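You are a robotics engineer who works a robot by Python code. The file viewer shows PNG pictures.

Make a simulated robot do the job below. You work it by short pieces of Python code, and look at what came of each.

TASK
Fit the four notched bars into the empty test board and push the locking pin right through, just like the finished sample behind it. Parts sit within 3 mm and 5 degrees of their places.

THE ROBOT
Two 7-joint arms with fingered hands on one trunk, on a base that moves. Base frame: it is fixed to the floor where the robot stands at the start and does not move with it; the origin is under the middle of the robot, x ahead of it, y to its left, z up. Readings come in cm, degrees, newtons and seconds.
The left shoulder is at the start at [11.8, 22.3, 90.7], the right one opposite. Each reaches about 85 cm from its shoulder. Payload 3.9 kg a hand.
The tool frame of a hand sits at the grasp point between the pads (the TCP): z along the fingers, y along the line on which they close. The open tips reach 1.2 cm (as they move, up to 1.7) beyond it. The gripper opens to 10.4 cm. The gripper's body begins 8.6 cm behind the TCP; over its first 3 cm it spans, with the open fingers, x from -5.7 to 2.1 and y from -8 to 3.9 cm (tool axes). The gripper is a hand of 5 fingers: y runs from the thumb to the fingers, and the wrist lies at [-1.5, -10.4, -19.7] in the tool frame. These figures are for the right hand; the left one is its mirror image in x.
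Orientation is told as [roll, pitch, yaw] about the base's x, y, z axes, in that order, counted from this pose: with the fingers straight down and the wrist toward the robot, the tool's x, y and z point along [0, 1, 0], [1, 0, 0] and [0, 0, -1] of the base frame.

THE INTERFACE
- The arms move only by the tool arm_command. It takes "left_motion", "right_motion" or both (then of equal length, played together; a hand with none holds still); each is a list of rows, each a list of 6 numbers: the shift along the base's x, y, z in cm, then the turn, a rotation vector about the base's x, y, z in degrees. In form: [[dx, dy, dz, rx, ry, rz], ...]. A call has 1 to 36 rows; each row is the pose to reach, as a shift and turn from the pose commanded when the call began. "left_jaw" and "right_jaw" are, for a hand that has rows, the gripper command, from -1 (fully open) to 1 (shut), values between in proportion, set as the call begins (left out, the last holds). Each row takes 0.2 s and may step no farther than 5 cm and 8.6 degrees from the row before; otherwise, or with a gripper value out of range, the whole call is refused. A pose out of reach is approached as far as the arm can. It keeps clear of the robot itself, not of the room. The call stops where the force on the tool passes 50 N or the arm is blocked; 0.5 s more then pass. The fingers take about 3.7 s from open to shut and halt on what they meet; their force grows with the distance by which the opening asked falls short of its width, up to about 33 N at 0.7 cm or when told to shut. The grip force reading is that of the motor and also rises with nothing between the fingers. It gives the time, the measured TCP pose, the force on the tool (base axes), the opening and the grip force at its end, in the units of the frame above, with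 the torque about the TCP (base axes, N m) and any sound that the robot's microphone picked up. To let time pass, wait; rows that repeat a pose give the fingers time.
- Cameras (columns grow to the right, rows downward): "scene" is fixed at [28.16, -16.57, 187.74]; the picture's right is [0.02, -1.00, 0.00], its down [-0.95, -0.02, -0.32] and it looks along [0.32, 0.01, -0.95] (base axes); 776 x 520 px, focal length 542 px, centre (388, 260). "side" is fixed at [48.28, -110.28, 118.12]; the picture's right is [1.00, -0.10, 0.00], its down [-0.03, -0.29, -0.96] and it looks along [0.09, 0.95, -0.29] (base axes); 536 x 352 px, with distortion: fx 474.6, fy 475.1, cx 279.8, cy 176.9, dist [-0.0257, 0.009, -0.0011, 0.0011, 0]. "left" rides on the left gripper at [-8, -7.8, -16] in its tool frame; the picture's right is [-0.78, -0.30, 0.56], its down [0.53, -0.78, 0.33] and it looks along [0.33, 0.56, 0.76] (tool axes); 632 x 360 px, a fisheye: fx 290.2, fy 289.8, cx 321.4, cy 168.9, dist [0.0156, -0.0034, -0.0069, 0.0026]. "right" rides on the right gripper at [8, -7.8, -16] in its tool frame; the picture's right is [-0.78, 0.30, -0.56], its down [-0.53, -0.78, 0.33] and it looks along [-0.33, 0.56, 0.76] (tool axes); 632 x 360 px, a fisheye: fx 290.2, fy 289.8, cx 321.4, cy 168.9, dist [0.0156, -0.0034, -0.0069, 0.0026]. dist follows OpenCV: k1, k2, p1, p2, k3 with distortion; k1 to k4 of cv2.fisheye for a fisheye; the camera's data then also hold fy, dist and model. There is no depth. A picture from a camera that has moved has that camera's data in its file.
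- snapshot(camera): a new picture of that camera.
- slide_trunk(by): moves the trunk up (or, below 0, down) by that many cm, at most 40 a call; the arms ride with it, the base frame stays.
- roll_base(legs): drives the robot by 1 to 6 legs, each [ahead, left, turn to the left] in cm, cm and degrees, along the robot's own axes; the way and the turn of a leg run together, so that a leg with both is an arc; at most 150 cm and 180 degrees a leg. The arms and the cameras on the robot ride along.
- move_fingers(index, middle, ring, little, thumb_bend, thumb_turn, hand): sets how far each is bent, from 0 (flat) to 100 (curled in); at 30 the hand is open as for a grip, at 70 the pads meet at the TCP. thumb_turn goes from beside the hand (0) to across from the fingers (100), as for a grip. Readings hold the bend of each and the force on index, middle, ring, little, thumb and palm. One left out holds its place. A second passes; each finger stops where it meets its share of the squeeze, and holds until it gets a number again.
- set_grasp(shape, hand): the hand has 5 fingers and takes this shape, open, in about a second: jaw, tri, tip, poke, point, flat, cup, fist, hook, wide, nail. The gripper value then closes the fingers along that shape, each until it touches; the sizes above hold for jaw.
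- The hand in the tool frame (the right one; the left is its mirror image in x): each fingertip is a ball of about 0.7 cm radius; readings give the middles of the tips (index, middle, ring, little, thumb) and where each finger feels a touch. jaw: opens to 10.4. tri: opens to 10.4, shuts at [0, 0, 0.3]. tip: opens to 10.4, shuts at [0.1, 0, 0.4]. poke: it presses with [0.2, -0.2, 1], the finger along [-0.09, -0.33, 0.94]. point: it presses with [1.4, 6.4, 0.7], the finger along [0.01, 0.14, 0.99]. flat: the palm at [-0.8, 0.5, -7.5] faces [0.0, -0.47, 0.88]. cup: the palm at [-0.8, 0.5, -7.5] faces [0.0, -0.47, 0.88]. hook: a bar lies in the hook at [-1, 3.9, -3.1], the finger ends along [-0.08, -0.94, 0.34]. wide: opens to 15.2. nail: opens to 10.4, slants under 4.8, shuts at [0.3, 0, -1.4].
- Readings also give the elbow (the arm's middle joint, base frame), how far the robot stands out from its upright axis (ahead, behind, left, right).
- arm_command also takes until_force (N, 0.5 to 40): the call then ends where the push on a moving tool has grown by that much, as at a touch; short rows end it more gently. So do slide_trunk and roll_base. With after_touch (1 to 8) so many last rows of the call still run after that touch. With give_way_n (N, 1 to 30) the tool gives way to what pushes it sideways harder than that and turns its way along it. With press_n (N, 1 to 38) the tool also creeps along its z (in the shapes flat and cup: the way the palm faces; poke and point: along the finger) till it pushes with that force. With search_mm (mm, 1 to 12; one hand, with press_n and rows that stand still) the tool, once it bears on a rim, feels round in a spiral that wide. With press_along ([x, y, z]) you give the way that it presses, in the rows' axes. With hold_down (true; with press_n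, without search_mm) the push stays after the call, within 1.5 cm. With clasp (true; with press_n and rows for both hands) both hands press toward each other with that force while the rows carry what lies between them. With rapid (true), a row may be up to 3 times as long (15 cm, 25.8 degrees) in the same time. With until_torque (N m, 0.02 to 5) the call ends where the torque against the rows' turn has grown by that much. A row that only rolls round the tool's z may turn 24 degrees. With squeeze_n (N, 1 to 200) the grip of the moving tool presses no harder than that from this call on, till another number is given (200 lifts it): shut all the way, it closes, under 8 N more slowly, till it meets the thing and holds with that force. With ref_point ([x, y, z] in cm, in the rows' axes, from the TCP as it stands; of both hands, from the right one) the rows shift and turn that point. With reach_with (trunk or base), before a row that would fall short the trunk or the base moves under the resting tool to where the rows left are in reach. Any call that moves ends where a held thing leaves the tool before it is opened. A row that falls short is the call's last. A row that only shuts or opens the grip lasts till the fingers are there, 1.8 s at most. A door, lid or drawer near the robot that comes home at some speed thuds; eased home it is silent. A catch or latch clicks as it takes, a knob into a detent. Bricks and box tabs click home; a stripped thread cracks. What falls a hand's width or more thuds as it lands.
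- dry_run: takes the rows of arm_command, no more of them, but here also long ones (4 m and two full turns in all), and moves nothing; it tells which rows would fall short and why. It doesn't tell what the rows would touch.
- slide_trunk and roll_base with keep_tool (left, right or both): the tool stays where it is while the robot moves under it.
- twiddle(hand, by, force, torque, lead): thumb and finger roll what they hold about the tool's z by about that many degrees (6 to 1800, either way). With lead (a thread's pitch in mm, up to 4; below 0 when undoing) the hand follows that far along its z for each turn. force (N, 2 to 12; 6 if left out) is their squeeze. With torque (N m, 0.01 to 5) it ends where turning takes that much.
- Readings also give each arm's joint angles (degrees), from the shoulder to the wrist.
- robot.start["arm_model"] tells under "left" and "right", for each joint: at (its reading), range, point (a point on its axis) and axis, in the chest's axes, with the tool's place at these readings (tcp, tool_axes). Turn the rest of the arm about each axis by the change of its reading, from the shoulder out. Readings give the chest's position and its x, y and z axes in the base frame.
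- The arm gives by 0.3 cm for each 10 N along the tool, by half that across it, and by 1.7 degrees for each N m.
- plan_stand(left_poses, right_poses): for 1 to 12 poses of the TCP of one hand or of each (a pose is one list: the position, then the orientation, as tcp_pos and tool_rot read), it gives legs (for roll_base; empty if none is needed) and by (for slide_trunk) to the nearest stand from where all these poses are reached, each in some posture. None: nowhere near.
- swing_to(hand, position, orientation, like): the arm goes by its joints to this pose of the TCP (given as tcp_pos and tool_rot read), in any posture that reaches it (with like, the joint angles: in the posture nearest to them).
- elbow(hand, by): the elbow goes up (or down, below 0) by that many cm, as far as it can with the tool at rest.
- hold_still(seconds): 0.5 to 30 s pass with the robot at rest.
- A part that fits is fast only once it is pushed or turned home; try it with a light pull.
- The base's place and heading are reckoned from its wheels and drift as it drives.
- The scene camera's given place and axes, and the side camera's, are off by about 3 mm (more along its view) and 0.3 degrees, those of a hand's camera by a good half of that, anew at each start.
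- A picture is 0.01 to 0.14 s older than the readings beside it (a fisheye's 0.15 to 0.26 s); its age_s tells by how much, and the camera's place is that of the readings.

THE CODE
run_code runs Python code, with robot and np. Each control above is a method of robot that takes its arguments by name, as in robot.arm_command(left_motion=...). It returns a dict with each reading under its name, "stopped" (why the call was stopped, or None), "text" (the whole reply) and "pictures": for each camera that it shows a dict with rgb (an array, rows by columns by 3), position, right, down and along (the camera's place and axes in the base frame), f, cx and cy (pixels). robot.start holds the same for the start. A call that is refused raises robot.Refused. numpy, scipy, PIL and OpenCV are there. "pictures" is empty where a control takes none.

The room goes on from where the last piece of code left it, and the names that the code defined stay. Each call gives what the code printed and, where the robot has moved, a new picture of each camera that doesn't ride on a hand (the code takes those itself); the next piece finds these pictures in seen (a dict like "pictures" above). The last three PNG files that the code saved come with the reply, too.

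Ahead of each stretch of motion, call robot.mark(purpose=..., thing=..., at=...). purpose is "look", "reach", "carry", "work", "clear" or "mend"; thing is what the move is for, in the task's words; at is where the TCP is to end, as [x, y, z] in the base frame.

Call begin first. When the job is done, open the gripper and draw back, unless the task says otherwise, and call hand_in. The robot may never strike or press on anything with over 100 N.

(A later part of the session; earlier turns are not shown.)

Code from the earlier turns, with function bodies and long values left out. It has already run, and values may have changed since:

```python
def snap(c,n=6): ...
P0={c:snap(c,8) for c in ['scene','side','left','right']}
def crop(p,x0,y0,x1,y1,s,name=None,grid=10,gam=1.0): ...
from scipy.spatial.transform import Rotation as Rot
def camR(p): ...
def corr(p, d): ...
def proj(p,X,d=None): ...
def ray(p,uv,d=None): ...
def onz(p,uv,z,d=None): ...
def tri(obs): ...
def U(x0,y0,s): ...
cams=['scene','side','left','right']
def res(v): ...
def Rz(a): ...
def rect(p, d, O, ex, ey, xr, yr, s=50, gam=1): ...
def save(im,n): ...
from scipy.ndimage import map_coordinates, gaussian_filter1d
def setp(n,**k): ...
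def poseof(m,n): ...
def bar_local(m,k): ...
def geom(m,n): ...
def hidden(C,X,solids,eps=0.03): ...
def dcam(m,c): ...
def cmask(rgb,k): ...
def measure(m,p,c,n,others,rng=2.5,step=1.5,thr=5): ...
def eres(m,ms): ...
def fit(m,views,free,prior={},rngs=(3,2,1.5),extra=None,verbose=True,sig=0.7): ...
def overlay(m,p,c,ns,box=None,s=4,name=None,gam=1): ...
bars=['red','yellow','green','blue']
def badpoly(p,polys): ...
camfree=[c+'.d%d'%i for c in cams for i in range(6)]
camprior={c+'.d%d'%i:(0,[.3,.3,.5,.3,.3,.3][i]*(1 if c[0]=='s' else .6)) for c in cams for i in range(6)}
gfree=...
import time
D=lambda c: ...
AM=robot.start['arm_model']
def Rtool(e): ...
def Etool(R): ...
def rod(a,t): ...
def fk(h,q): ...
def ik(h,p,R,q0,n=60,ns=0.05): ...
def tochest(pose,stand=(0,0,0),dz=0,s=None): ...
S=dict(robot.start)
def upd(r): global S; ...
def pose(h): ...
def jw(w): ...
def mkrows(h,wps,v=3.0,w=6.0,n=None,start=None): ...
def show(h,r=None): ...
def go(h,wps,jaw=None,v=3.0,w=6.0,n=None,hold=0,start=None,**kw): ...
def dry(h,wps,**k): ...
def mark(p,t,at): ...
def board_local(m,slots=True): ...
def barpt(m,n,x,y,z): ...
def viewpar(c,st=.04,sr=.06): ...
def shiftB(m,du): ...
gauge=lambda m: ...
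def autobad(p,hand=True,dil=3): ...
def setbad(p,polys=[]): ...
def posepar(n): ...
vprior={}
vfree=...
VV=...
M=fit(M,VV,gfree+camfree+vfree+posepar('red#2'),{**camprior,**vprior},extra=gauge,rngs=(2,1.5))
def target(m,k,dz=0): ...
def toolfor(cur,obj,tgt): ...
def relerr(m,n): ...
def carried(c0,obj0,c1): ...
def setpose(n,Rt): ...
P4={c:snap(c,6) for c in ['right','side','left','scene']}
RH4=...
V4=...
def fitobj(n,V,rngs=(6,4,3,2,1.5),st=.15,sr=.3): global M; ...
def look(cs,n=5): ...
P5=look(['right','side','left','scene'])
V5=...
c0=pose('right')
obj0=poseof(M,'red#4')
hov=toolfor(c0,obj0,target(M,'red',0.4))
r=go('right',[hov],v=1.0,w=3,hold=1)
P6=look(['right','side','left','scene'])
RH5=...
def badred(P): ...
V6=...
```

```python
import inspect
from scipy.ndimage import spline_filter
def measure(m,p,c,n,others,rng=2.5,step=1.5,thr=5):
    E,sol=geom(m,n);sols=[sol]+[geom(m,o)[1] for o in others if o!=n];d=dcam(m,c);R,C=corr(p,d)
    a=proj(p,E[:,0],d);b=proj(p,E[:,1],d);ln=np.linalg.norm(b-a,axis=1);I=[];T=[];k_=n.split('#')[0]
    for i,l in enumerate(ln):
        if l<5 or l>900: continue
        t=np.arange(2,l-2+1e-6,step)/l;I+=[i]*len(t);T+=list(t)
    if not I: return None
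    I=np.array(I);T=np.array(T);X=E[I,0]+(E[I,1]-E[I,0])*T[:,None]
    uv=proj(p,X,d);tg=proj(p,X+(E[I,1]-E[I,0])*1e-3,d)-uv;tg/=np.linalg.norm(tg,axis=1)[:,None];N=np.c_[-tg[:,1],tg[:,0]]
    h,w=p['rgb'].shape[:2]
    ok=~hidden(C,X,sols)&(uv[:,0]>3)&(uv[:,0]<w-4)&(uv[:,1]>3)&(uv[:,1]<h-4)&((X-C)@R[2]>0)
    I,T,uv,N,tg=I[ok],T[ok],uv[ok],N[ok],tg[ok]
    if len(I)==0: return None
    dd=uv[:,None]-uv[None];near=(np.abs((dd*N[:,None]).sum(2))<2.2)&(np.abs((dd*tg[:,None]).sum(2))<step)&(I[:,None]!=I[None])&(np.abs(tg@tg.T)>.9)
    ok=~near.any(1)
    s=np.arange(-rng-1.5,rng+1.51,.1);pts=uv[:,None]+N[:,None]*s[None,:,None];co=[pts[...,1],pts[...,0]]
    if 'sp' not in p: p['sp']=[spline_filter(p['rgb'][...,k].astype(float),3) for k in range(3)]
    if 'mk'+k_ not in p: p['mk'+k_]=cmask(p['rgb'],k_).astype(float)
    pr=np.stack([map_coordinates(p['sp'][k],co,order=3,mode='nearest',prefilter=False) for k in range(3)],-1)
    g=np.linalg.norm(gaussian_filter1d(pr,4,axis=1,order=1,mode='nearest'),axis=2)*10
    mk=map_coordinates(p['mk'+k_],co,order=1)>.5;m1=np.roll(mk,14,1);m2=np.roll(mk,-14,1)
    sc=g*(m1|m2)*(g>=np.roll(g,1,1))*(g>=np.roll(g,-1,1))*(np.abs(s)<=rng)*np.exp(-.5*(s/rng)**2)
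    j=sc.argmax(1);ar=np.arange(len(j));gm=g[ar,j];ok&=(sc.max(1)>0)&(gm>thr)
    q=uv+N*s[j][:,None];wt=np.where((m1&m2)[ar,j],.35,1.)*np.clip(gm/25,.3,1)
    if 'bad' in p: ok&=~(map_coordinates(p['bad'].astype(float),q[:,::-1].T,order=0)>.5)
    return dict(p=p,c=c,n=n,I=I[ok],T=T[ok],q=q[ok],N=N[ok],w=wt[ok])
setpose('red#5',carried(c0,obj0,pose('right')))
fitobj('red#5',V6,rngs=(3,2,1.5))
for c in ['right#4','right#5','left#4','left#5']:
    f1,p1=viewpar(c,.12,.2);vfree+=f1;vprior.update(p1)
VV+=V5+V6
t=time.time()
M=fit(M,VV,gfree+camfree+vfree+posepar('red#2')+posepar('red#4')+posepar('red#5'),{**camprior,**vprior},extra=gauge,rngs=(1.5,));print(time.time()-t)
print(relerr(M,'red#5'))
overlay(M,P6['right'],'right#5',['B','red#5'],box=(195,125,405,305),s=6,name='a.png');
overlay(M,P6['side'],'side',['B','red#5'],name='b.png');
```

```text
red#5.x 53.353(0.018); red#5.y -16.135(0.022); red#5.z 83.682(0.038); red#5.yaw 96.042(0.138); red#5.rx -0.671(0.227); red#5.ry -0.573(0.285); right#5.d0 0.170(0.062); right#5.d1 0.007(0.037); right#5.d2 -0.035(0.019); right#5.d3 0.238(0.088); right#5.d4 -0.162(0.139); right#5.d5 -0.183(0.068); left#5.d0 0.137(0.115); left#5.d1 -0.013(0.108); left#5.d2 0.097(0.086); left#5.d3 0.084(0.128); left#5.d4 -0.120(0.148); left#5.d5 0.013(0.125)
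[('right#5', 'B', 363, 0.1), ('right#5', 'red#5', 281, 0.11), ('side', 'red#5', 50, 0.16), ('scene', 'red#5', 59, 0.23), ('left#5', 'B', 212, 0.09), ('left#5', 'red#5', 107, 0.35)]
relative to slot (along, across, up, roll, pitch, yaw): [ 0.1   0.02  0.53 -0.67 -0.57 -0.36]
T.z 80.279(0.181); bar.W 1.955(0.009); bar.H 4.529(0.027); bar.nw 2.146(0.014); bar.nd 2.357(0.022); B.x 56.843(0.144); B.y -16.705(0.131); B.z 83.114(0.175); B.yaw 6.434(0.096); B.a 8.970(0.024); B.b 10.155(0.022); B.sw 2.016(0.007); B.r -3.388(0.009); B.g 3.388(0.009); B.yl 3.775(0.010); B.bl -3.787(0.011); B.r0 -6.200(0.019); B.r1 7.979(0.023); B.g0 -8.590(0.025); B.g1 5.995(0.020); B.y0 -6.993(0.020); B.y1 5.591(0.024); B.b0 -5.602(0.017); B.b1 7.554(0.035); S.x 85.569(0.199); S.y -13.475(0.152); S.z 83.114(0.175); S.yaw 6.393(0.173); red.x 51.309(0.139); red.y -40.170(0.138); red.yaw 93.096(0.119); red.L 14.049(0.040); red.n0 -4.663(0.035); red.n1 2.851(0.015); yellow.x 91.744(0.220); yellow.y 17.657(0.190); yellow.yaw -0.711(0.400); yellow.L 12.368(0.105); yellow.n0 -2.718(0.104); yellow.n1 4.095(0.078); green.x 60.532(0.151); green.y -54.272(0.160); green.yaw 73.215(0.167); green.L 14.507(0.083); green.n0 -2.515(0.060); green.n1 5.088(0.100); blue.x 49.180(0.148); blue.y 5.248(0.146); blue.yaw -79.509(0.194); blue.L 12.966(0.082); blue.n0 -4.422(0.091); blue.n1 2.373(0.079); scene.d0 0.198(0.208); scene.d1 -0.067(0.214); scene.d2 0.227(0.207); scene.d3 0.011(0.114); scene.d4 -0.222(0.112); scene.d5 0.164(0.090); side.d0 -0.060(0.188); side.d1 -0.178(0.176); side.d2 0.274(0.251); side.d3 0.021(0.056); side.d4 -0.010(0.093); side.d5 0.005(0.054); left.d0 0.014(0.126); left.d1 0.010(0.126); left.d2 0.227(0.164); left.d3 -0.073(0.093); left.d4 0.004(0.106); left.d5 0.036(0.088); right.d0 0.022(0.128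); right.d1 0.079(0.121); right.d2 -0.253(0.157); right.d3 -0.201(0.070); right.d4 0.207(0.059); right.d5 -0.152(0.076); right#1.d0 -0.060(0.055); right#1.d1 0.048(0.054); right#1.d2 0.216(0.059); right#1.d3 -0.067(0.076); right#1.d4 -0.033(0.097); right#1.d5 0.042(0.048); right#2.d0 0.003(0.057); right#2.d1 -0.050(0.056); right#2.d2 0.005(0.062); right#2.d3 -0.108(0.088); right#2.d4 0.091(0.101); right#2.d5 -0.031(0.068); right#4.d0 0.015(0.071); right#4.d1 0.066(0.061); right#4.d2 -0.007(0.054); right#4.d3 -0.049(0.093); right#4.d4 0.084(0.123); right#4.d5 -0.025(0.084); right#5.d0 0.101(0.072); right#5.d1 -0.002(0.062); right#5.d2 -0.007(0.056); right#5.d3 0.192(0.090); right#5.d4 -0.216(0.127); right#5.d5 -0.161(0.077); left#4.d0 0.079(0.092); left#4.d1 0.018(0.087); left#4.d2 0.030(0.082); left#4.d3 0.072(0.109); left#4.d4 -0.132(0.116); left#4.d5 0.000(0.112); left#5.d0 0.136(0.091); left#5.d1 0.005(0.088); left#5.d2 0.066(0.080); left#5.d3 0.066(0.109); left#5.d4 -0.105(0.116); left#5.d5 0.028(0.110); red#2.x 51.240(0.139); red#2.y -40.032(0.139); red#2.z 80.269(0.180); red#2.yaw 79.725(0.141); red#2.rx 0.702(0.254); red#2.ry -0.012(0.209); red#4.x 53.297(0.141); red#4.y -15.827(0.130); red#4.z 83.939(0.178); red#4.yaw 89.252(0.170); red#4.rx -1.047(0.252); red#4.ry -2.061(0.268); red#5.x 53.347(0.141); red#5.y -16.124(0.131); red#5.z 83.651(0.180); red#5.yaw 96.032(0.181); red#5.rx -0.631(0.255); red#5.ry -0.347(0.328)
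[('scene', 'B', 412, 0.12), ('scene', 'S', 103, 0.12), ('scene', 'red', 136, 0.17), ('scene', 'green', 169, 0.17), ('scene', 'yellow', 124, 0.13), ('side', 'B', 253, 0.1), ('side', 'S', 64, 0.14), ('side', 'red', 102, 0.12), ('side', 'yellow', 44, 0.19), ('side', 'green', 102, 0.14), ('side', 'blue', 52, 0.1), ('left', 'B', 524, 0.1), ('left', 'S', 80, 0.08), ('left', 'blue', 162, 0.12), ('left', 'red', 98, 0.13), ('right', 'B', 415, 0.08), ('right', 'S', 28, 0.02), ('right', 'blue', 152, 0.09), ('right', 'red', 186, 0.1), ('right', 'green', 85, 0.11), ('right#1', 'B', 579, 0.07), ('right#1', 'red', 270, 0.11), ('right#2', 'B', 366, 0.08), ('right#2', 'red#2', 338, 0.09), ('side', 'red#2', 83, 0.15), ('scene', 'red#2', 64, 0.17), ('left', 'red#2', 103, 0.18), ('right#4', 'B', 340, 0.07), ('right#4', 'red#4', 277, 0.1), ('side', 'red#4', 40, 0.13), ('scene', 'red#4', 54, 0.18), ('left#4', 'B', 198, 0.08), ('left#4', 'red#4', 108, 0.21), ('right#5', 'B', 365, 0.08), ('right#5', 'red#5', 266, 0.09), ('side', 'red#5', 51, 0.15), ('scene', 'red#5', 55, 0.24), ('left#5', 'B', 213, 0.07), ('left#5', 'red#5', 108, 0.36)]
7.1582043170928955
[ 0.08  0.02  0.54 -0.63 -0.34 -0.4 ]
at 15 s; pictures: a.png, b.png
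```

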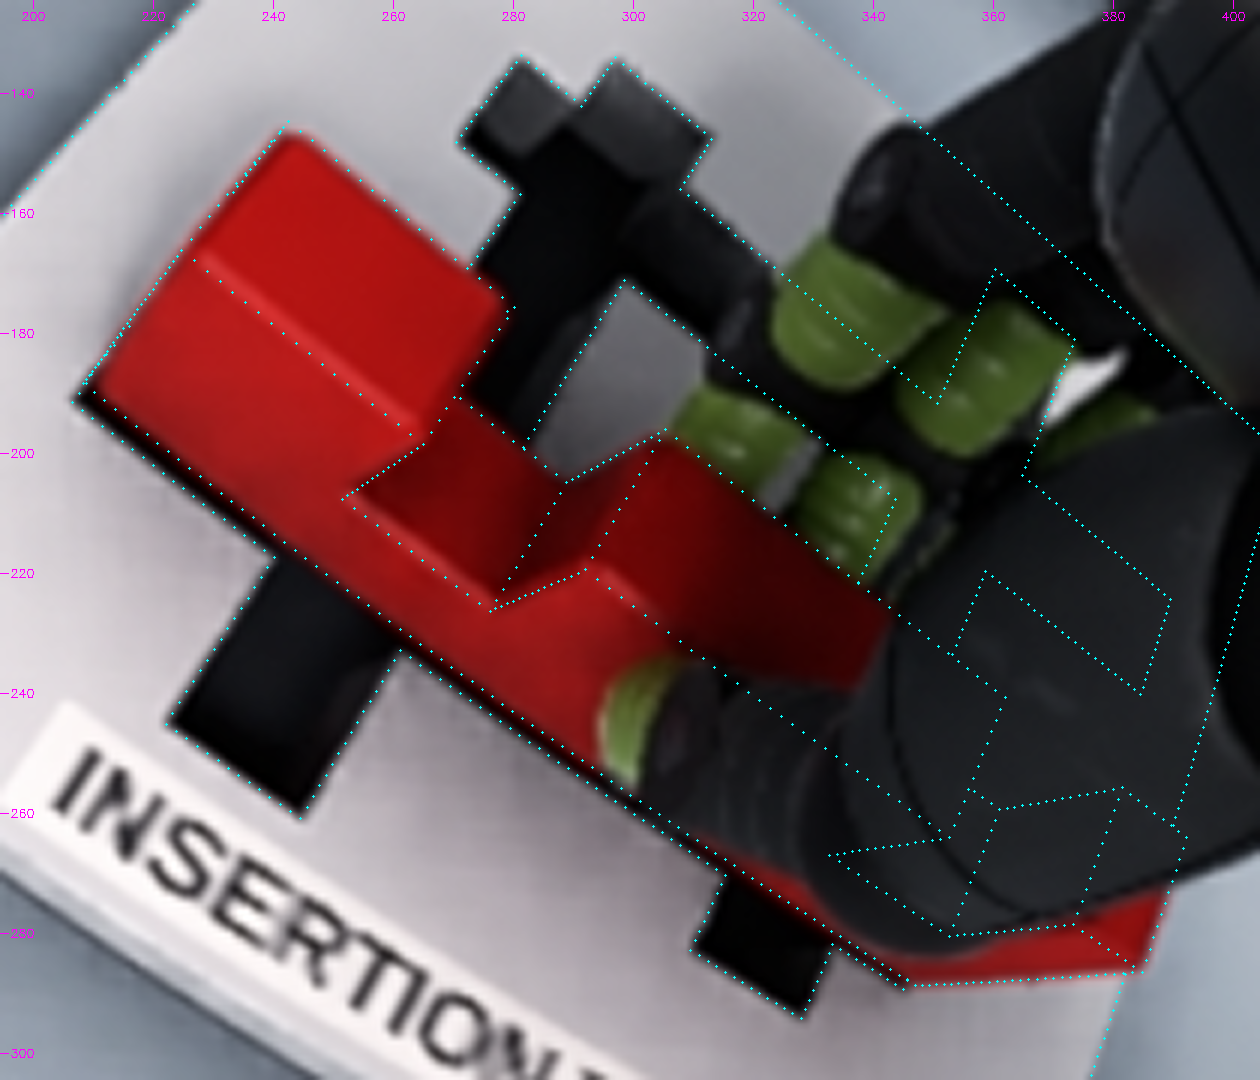

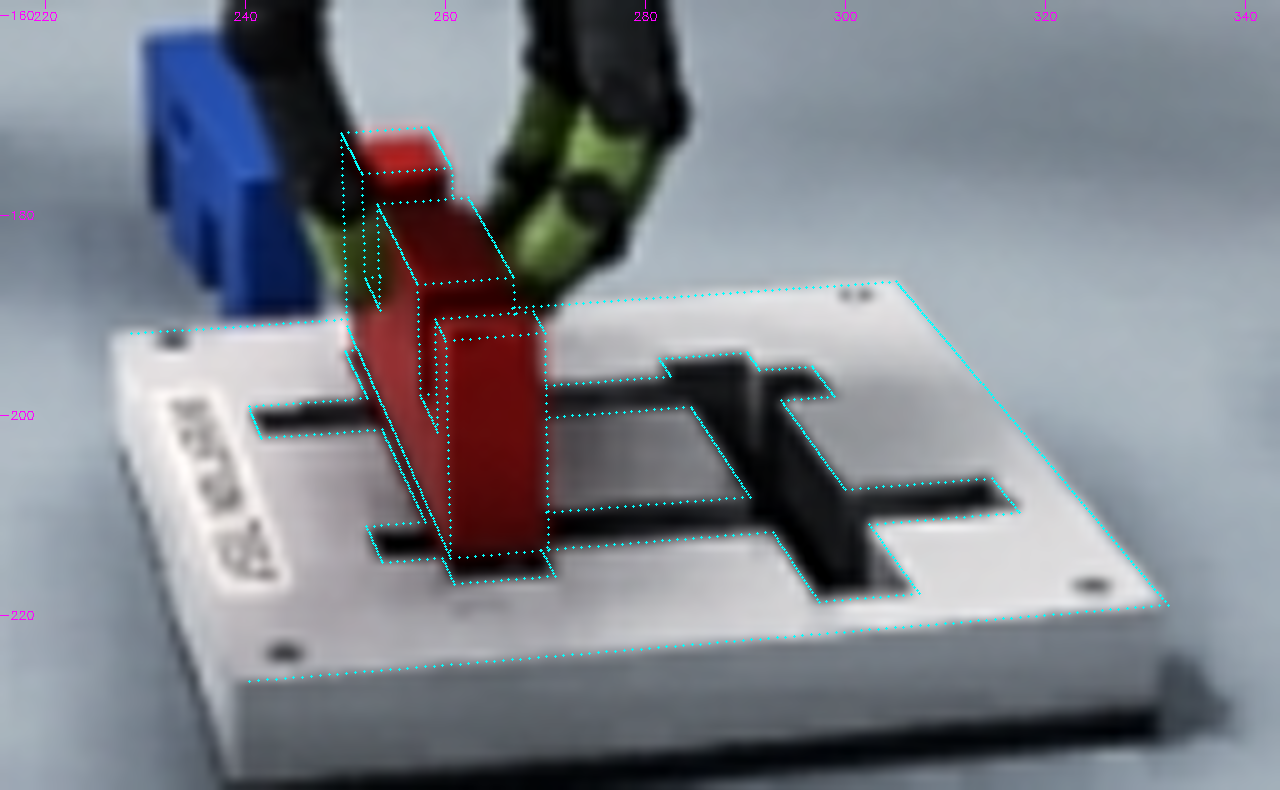

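```python
c0=pose('right');obj0=poseof(M,'red#5')
def lowrows(h,c0,obj0,k,zs):
    rows=[]
    for z in zs:
        q=toolfor(c0,obj0,target(M,k,z));rows.append(np.r_[q[:3]-c0[:3],Rot.from_matrix(Rtool(q[3:])@Rtool(c0[3:]).T).as_rotvec(degrees=True)].round(3).tolist())
    return rows
rows=lowrows('right',c0,obj0,'red',[.35,.2,.05,-.1,-.25,-.45,-.7,-1.0,-1.3,-1.6,-1.8,-1.95,-2.1,-2.2,-2.3])
r=upd(robot.arm_command(right_motion=rows,until_force=4));show('right');print(S['right_touch'],S['right_fingertips'])
P7=look(['right','side','left','scene']);badred(P7)
setpose('red#6',carried(c0,obj0,pose('right')));print('predicted',relerr(M,'red#6'))
V7=[(P7['right'],'right#6',['B','red#6']),(P7['side'],'side',['red#6'],['B']),(P7['scene'],'scene',['red#6'],['B']),(P7['left'],'left#6',['B','red#6'])]
fitobj('red#6',V7,rngs=(4,3,2,1.5))
overlay(M,P7['right'],'right#6',['B','red#6'],box=(185,115,415,315),s=5,name='a.png');
overlay(M,P7['side'],'side',['B','red#6'],name='b.png');
```

```text
stopped: stopped in row 4 (right hand): the held thing left the tool; the commanded pose is now the measured one | t 16.4 | pos [53.58, -16.08, 87.13] rot [0.7, -0.5, 14.6] F [0.3, 0.6, 0.3] T [-0.04, 0.04, -0.01] w 0.17 gf 0.1 ff [0.0, 0.0, 0.1, 0.1, 0.0, 0.0]
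[[0.63, 0.84, 0.37], [-1.0, 0.67, 0.37], [-2.69, 0.39, -0.02], None, [-0.06, -1.19, 0.29]] [[0.59, 0.92, 0.41], [-1.11, 0.56, 0.38], [-2.71, 0.44, -0.02], [-4.32, 0.59, -1.21], [0.06, -0.43, 0.23]]
predicted [-0.02  0.01  0.06 -0.09  0.13  0.09]
red#6.x 53.106(0.062); red#6.y -16.084(0.042); red#6.z 82.643(0.123); red#6.yaw 99.126(0.334); red#6.rx -0.042(0.909); red#6.ry -0.990(0.760); right#6.d0 0.152(0.063); right#6.d1 0.157(0.037); right#6.d2 -0.025(0.019); right#6.d3 -0.076(0.088); right#6.d4 0.011(0.141); right#6.d5 -0.055(0.067); left#6.d0 0.104(0.118); left#6.d1 0.040(0.115); left#6.d2 0.059(0.101); left#6.d3 0.048(0.133); left#6.d4 -0.128(0.151); left#6.d5 0.040(0.126)
[('right#6', 'B', 377, 0.1), ('right#6', 'red#6', 77, 0.16), ('side', 'red#6', 22, 0.19), ('scene', 'red#6', 37, 0.22), ('left#6', 'B', 202, 0.11), ('left#6', 'red#6', 62, 0.16)]
relative to slot (along, across, up, roll, pitch, yaw): [ 0.15  0.26 -0.47 -0.02 -0.99  2.69]
at 16 s; pictures: scene, side, a.png, b.png
```

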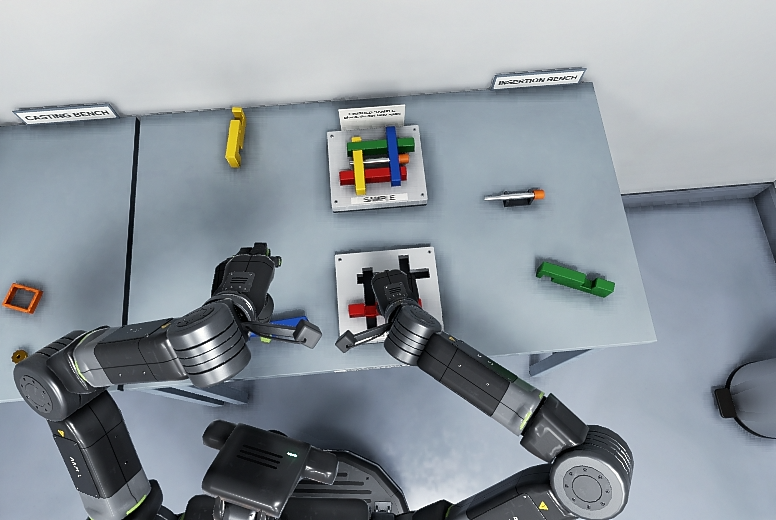

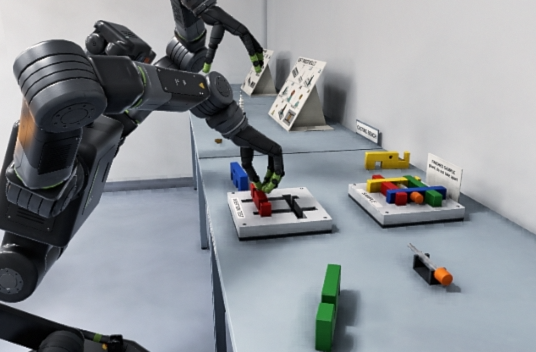

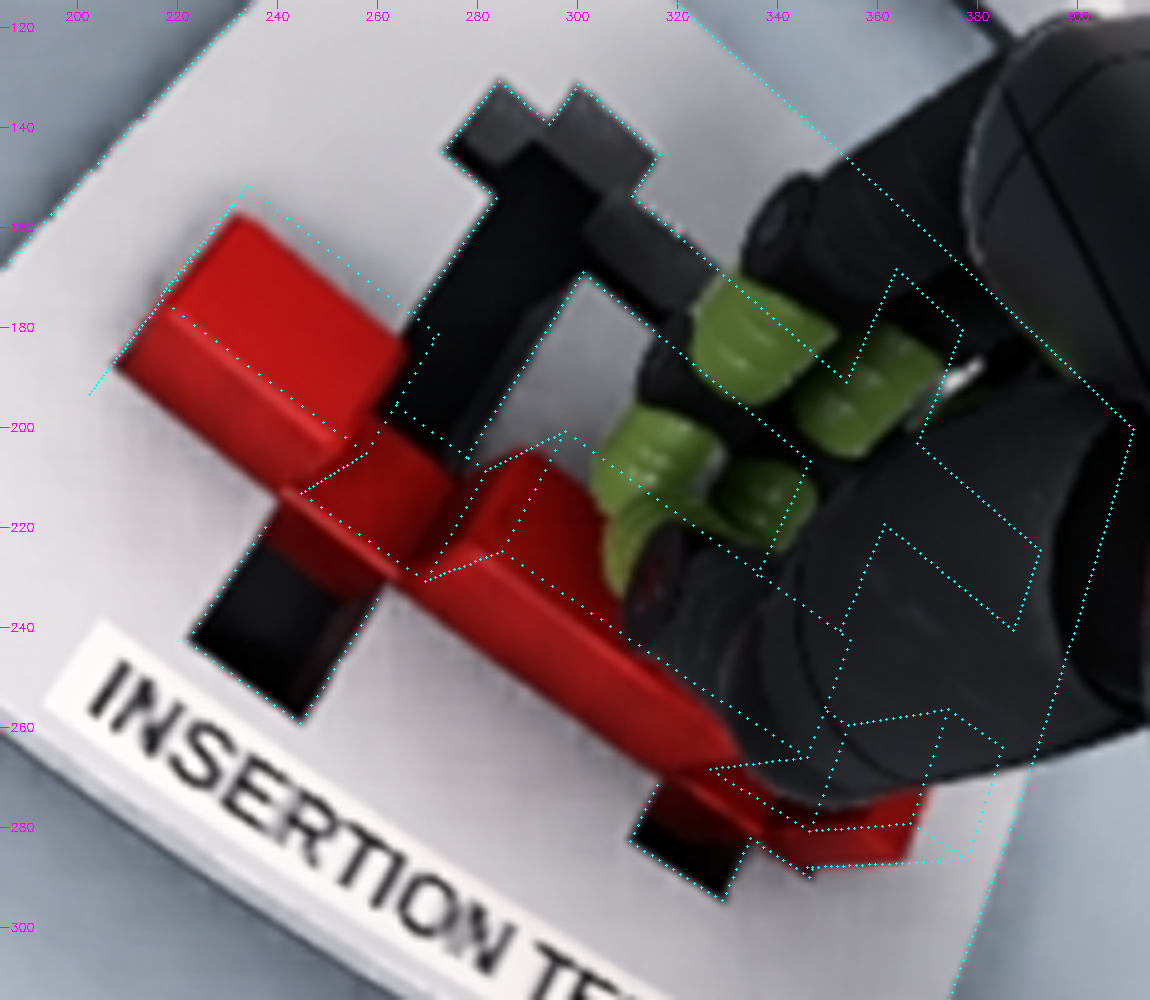

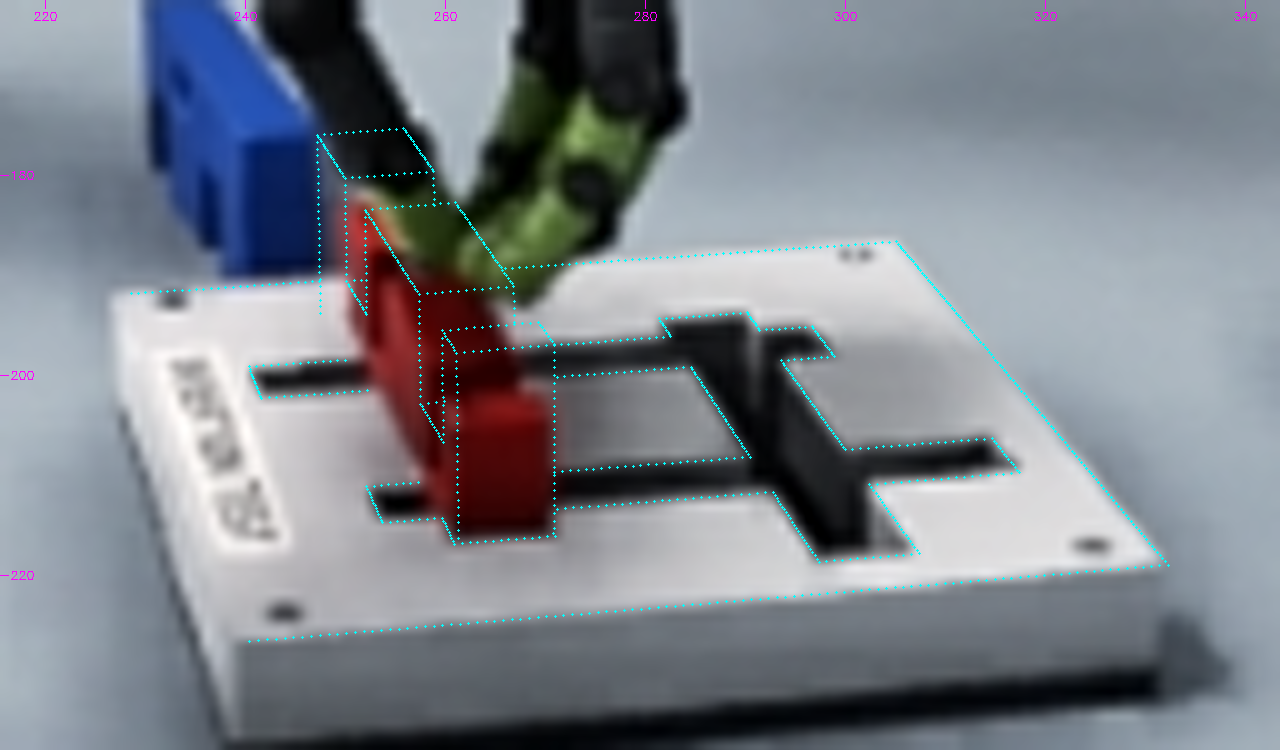

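```python
print(r['text'])
setpose('red#6',target(M,'red',-2.0))
fitobj('red#6',V7,rngs=(3,2,1.5))
# the sample's bars
ms=dict(M);ms.update({'B.'+k:M['S.'+k] for k in ['x','y','z','yaw']})
for k in bars: setpose(k+'#s',target(ms,k,-2.0))
sb=[k+'#s' for k in bars]
Ps={c:{k:v for k,v in P0[c].items() if k!='bad'} for c in cams}
M=fit(M,[(Ps[c],c,sb,['S']) for c in cams],[n+'.'+k for n in sb for k in 'xyz'],rngs=(2,1.5))
ms=dict(M);ms.update({'B.'+k:M['S.'+k] for k in ['x','y','z','yaw']})
for n in sb: print(n,relerr(ms,n))
overlay(M,P7['right'],'right#6',['B','red#6'],box=(185,115,415,315),s=5,name='a.png');
overlay(M,P7['side'],'side',['B','red#6','S']+sb,name='b.png');
```

```text
clock: 16.4
left_tcp_pos: [48.21, 0.99, 109.95]
left_tool_rot: [0.1, 0.1, 0.0]
left_wrist_force: [0.7, -0.3, -1.1]
left_ft_torque: [0.0, 0.01, 0.04]
left_grip_width: 10.39
left_grip_force: 0.1
left_shape: jaw
left_bend: [30.0, 30.0, 30.0, 30.0, 30.0, 97.0]
left_finger forces: [0.0, 0.1, 0.1, 0.0, 0.0, 0.0]
left_fingertips: [[-0.61, 5.75, 0.33], [1.07, 5.9, 0.35], [2.83, 6.05, -0.01], [4.3, 5.66, -1.92], [0.02, -5.88, 0.27]]
left_joint angles: [152.9, 11.9, -65.6, 80.1, 89.0, -115.4, 68.7]
left_elbow: [35.87, 27.21, 112.26]
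right_tcp_pos: [53.58, -16.08, 87.13]
right_tool_rot: [0.7, -0.5, 14.6]
right_wrist_force: [0.3, 0.6, 0.3]
right_ft_torque: [-0.04, 0.04, -0.01]
right_grip_width: 0.17
right_grip_force: 0.1
right_shape: jaw
right_bend: [69.0, 70.0, 71.0, 71.0, 70.0, 100.0]
right_finger forces: [0.0, 0.0, 0.1, 0.1, 0.0, 0.0]
right_fingertips: [[0.59, 0.92, 0.41], [-1.11, 0.56, 0.38], [-2.71, 0.44, -0.02], [-4.32, 0.59, -1.21], [0.06, -0.43, 0.23]]
right_joint angles: [-7.3, 135.8, 48.8, 118.7, 98.6, -52.6, 53.5]
right_elbow: [24.98, -44.13, 111.1]
right joints allow a turn about the tool's z of: [60.0, -120.0]
trunk travel left (down, up): [-5.8, 33.4]
robot x, y, heading: [0.09, 0.12, -0.1]
stands out: [58.5, 45.5, 34.7, 51.9]
chest position: [8.4, -0.15, 92.15]
chest axes: [[0.9232, 0.0004, -0.3844], [0.0, 1.0, 0.001], [0.3844, -0.0009, 0.9232]]
stopped in row 4 (right hand): the held thing left the tool; the commanded pose is now the measured one
red#6.x 53.372(0.037); red#6.y -16.065(0.030); red#6.z 81.176(0.051); red#6.yaw 96.954(0.207); red#6.rx 0.055(0.445); red#6.ry -0.893(0.395); right#6.d0 0.157(0.060); right#6.d1 0.133(0.035); right#6.d2 -0.011(0.018); right#6.d3 -0.039(0.084); right#6.d4 0.014(0.136); right#6.d5 -0.050(0.064); left#6.d0 0.114(0.117); left#6.d1 0.014(0.115); left#6.d2 0.096(0.085); left#6.d3 0.069(0.133); left#6.d4 -0.132(0.152); left#6.d5 0.030(0.125)
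[('right#6', 'B', 425, 0.1), ('right#6', 'red#6', 188, 0.08), ('side', 'red#6', 29, 0.13), ('scene', 'red#6', 39, 0.16), ('left#6', 'B', 227, 0.1), ('left#6', 'red#6', 73, 0.17)]
relative to slot (along, across, up, roll, pitch, yaw): [ 0.14 -0.01 -1.94  0.06 -0.89  0.52]
red#s.x 82.045(0.034); red#s.y -12.931(0.026); red#s.z 81.127(0.044); yellow#s.x 84.337(0.040); yellow#s.y -9.817(0.018); yellow#s.z 81.181(0.029); green#s.x 89.037(0.044); green#s.y -14.351(0.038); green#s.z 81.071(0.047); blue#s.x 86.906(0.047); blue#s.y -17.114(0.017); blue#s.z 81.168(0.024)
[('scene', 'red#s', 72, 0.14), ('scene', 'yellow#s', 59, 0.18), ('scene', 'green#s', 77, 0.14), ('scene', 'blue#s', 69, 0.23), ('side', 'red#s', 40, 0.15), ('side', 'yellow#s', 55, 0.1), ('side', 'green#s', 51, 0.14), ('side', 'blue#s', 73, 0.13), ('left', 'red#s', 76, 0.27), ('left', 'yellow#s', 59, 0.2), ('left', 'green#s', 74, 0.18), ('left', 'blue#s', 69, 0.29), ('right', 'red#s', 39, 0.28), ('right', 'yellow#s', 20, 0.37), ('right', 'green#s', 19, 0.17), ('right', 'blue#s', 33, 0.2)]
red#s [ 0.04  0.05 -1.99  0.    0.    0.  ]
yellow#s [-0.12 -0.   -1.93  0.    0.   -0.  ]
green#s [ 0.04  0.04 -2.04  0.    0.    0.  ]
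blue#s [-0.05  0.02 -1.95  0.    0.   -0.  ]
at 16 s; pictures: a.png, b.png
```

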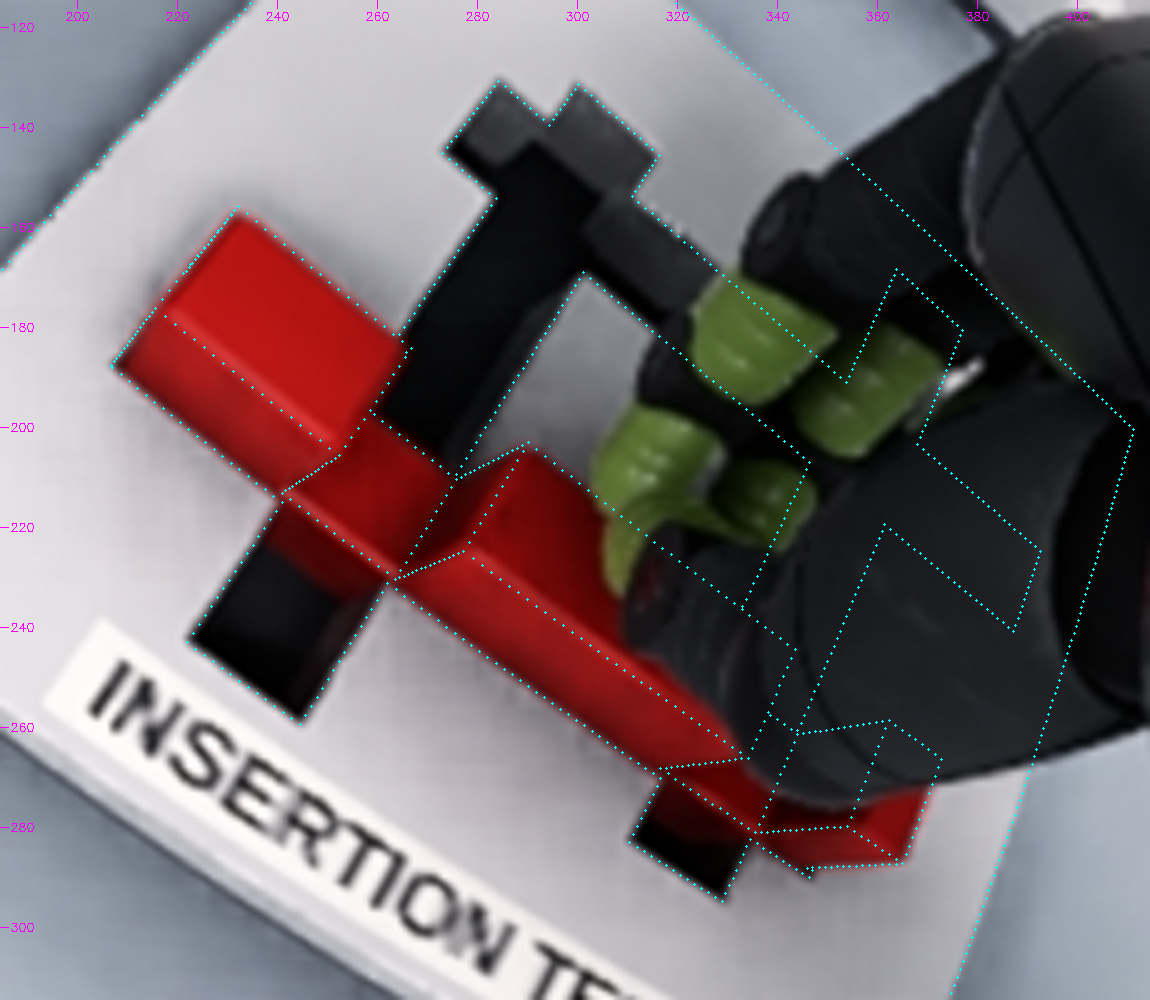

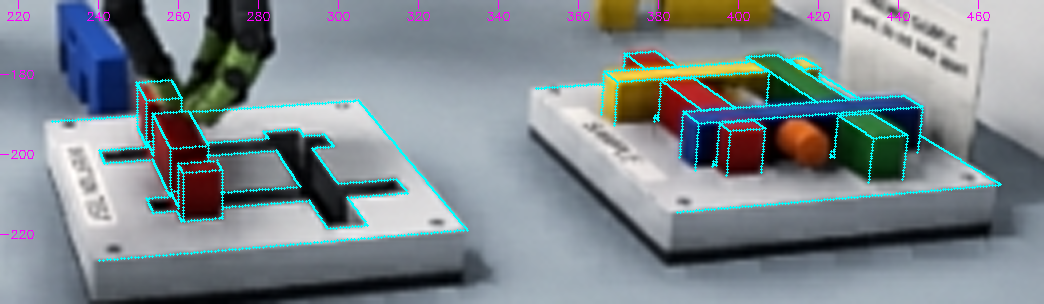

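```python
D=lambda c:dcam(M,c)
def face(p,c,n,side=-1,s=80,xr=None,gam=1):
    R,t=poseof(M,n);L=M[n.split('#')[0]+'.L']
    return rect(p,D(c),t+R[:,1]*side*M['bar.W']/2,R[:,0],R[:,2],xr or (-7,7),(-.5,5),s,gam)
a=face(P0['side'],'side','yellow');b=face(P0['right'],'right','blue',gam=.7);c=face(P0['side'],'side','blue#s',gam=.7)
save(np.vstack([a,b,c]),'a.png')
RS,tS=poseof(M,'S')
save(rect(P0['scene'],D('scene'),tS+[0,0,1.3],-RS[:,1],RS[:,0],(-9,10),(-6,7),60),'b.png')
crop(P0['scene'],560,60,776,260,5,'c.png',grid=20)
RBm,tB=poseof(M,'B')
for uv,z in [((640,207),0),((750,198),0),((640,193),10),((138,117),80.28),((592,82),80.28),((240,379),80.28)]:
    X=onz(P0['scene'],uv,z,D('scene'));print(X,RBm.T@(X-tB))
print(RBm.T@(poseof(M,'yellow')[1]-tB))
```

```text
[ 115.06 -111.4     0.  ] [  47.24 -100.63  -83.11]
[ 119.79 -153.9     0.  ] [  47.18 -143.39  -83.11]
[ 115.98 -107.07   10.  ] [ 48.64 -96.42 -73.11]
[97.81 41.3  80.28] [47.21 53.05 -2.83]
[109.9  -63.71  80.28] [ 47.46 -52.65  -2.83]
[39.55 11.62 80.28] [-14.01  30.09  -2.83]
[38.53 30.24 -2.84]
at 16 s; pictures: a.png, b.png, c.png
```

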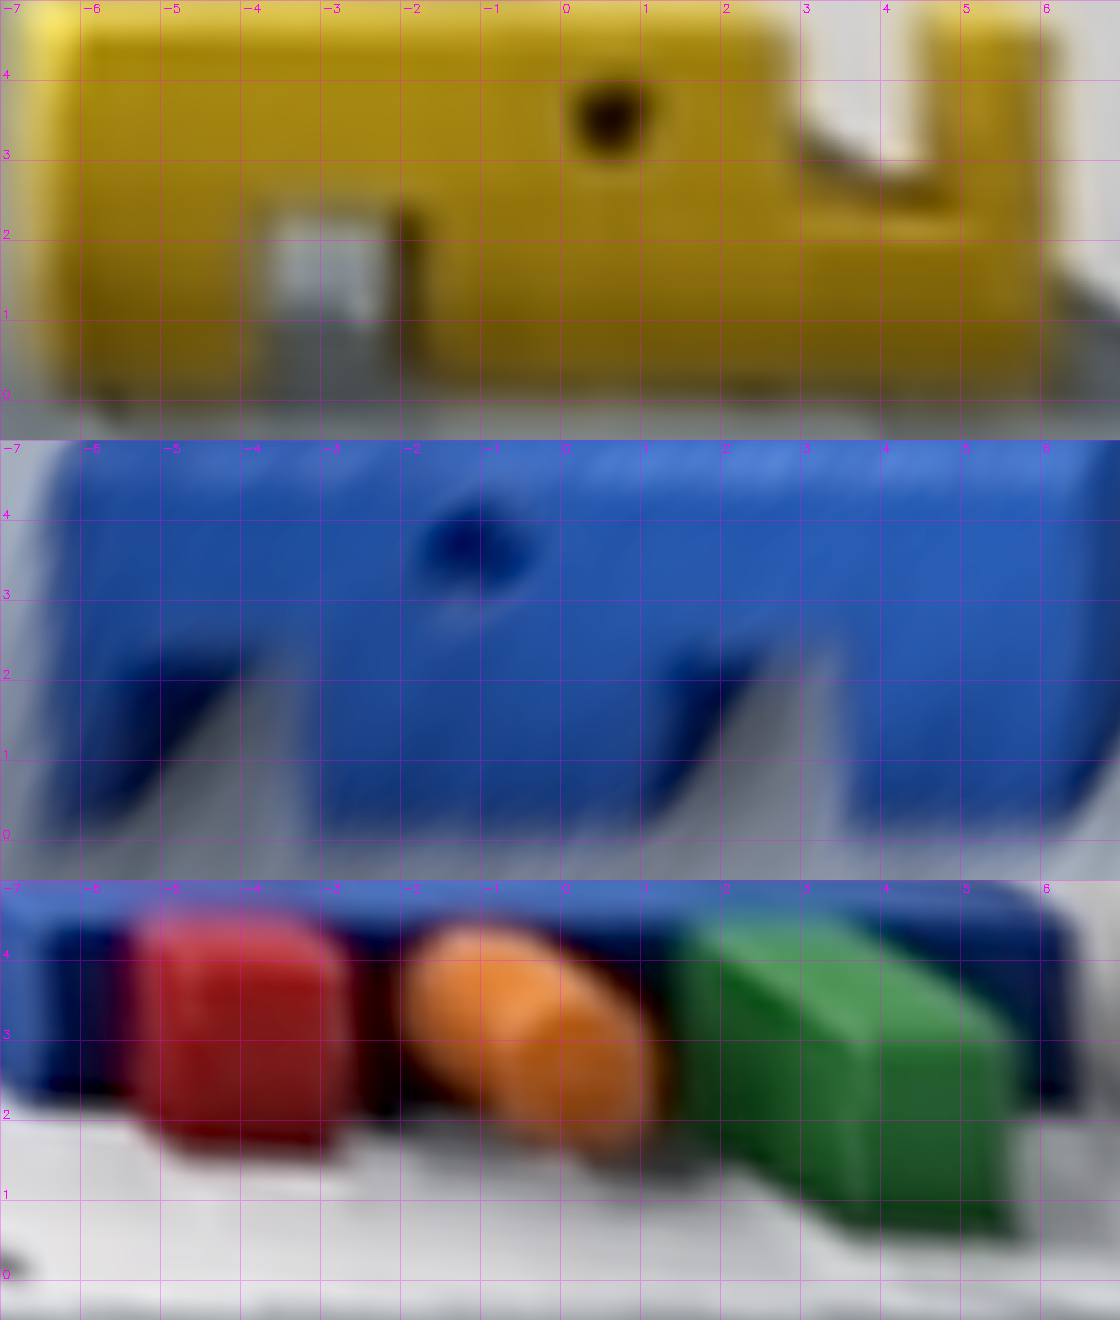

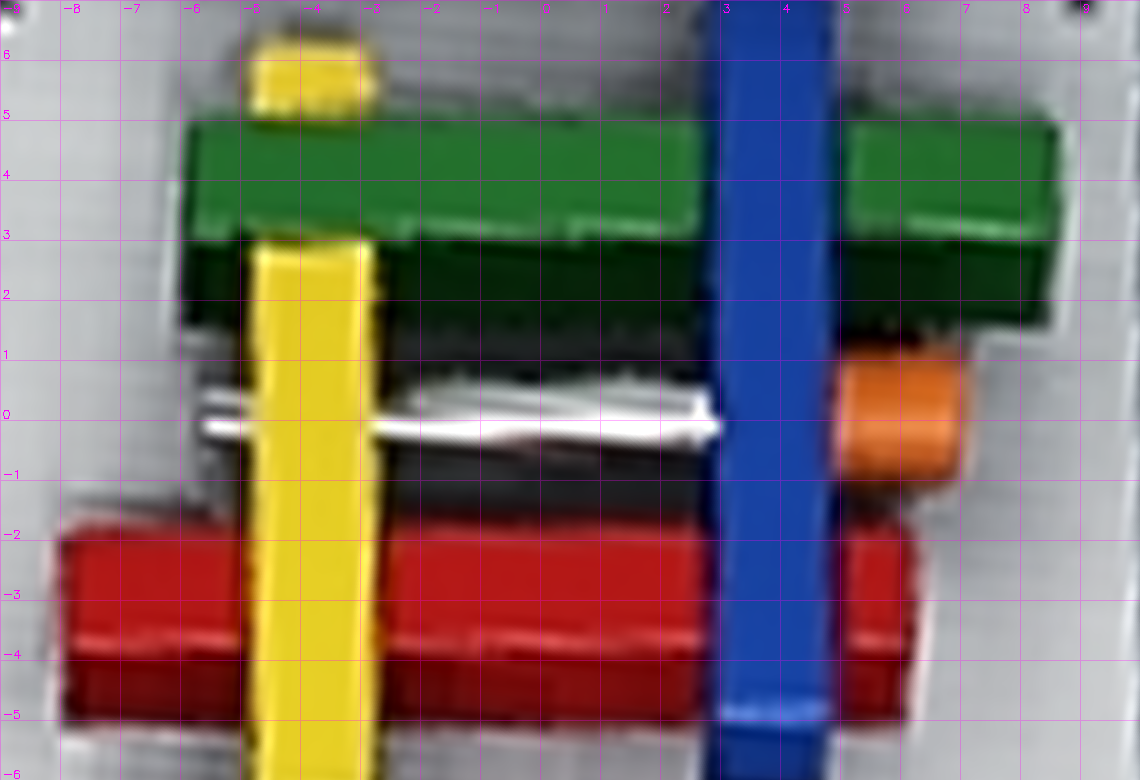

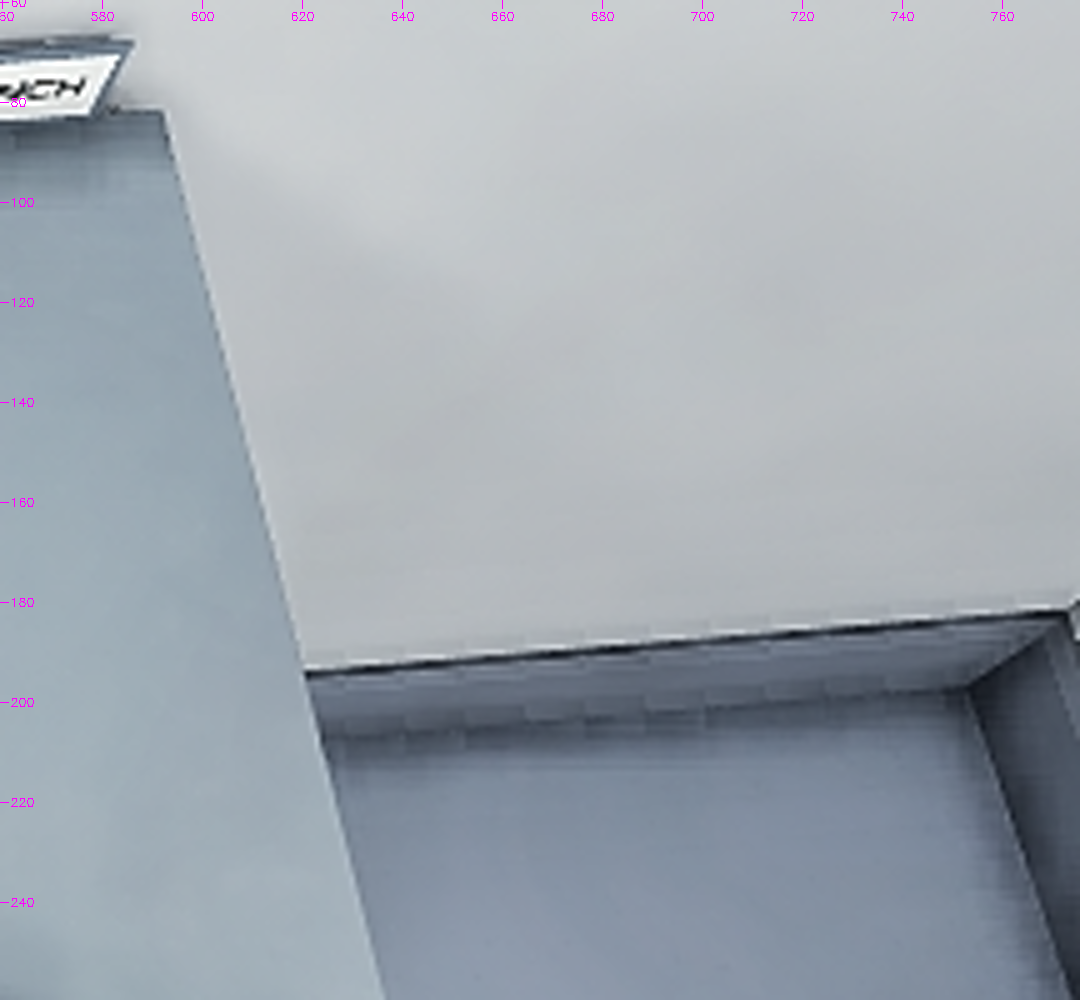

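```python
def rel(ps,stand,dz=0,cur=None):
    cur=np.array(S['robot x, y, heading'] if cur is None else cur);dR=Rz(cur[2]-stand[2])
    p=dR@(np.array(ps[:3])-[stand[0],stand[1],dz])+[cur[0],cur[1],0]
    return np.r_[p,Etool(dR@Rtool(ps[3:]))]
def tilted(p,yaw,tilt):
    return np.r_[p,Etool(Rtool([0,0,yaw])@Rot.from_euler('y',tilt,degrees=True).as_matrix())]
yg=tilted(barpt(M,'yellow',0,0,3.2),M['yellow.yaw']-90,6);print(yg,Rtool(yg[3:])[:,2])
yp=toolfor(yg,poseof(M,'yellow'),target(M,'yellow',-2));print(yp)
up=lambda q,d:np.array(q)+[0,0,d,0,0,0]
for stand in [(22,-4,0),(22,0,-12),(20,0,-15),(18,0,-20),(24,0,-15)]:
    print(stand)
    print(' pick',dry('left',[rel(up(yg,8),stand),rel(yg,stand)],n=20).split('left fingertips')[0])
    print(' place',dry('left',[rel(up(yg,8),stand),rel(yg,stand),rel(up(yg,6),stand),rel(up(yp,6),stand),rel(yp,stand)],n=36).split('left fingertips')[0])
    for ps in (yg,yp):
        p,R,Rc,pc=tochest(ps,stand,0);q,e,mg,pts=ik('left',p,R,AM['left']['at']);print('   ',q.round(0),round(e,3),(Rc@pts[3]+pc).round(0))
```

```text
[ 91.74  17.66  83.48   6.     0.   -90.71] [ 0.1  -0.   -0.99]
[ 55.72 -13.03  84.31   6.     0.   -83.57]
(22, -4, 0)
 pick every row is in reach

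 place left hand would fall short: row 29, 30, 31 (row 29: the arm would meet the robot's body; short by 0.5 cm and 0.0 degrees; another posture of the arm reaches the last pose; with reach_with the robot looks for a place from which the rows are in reach)

    [115.  29. -64.  45. 107. -95. -71.] 0.0 [63. 33. 93.]
    [123.  14. -70. 126.  88. -73.  32.] 0.0 [65. 25. 97.]
(22, 0, -12)
 pick every row is in reach

 place left hand would fall short: row 28, 29, 30, 31, 32 (row 28: the arm would meet the robot's body; short by 0.9 cm and 0.0 degrees; another posture of the arm reaches the last pose; with reach_with the robot looks for a place from which the rows are in reach)

    [112.  50. -64.  65. 109. -91. -61.] 0.0 [65. 38. 92.]
    [125.  20. -71. 130.  86. -76.  42.] 0.0 [70. 22. 98.]
(20, 0, -15)
 pick every row is in reach

 place every row is in reach

    [113.  51. -64.  61. 109. -93. -64.] 0.0 [65. 37. 92.]
    [124.  25. -71. 130.  86. -76.  39.] 0.0 [69. 23. 97.]
(18, 0, -20)
 pick every row is in reach

 place every row is in reach

    [113.  56. -64.  58. 108. -94. -66.] 0.0 [64. 35. 92.]
    [123.  33. -70. 132.  87. -77.  38.] 0.0 [68. 23. 97.]
(24, 0, -15)
 pick every row is in reach

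 place left hand would fall short: row 28, 29, 30, 31, 32, 33, 34, 35, 36 (row 28: the arm would meet the robot's body; short by 2.4 cm and 0.0 degrees; another posture of the arm reaches the last pose; with reach_with the robot looks for a place from which the rows are in reach)

    [110.  58. -62.  74. 111. -90. -57.] 0.0 [66. 40. 91.]
    [127.  21. -70. 134.  86. -77.  48.] 0.0 [73. 21. 99.]
at 16 s; pictures: scene, side
```

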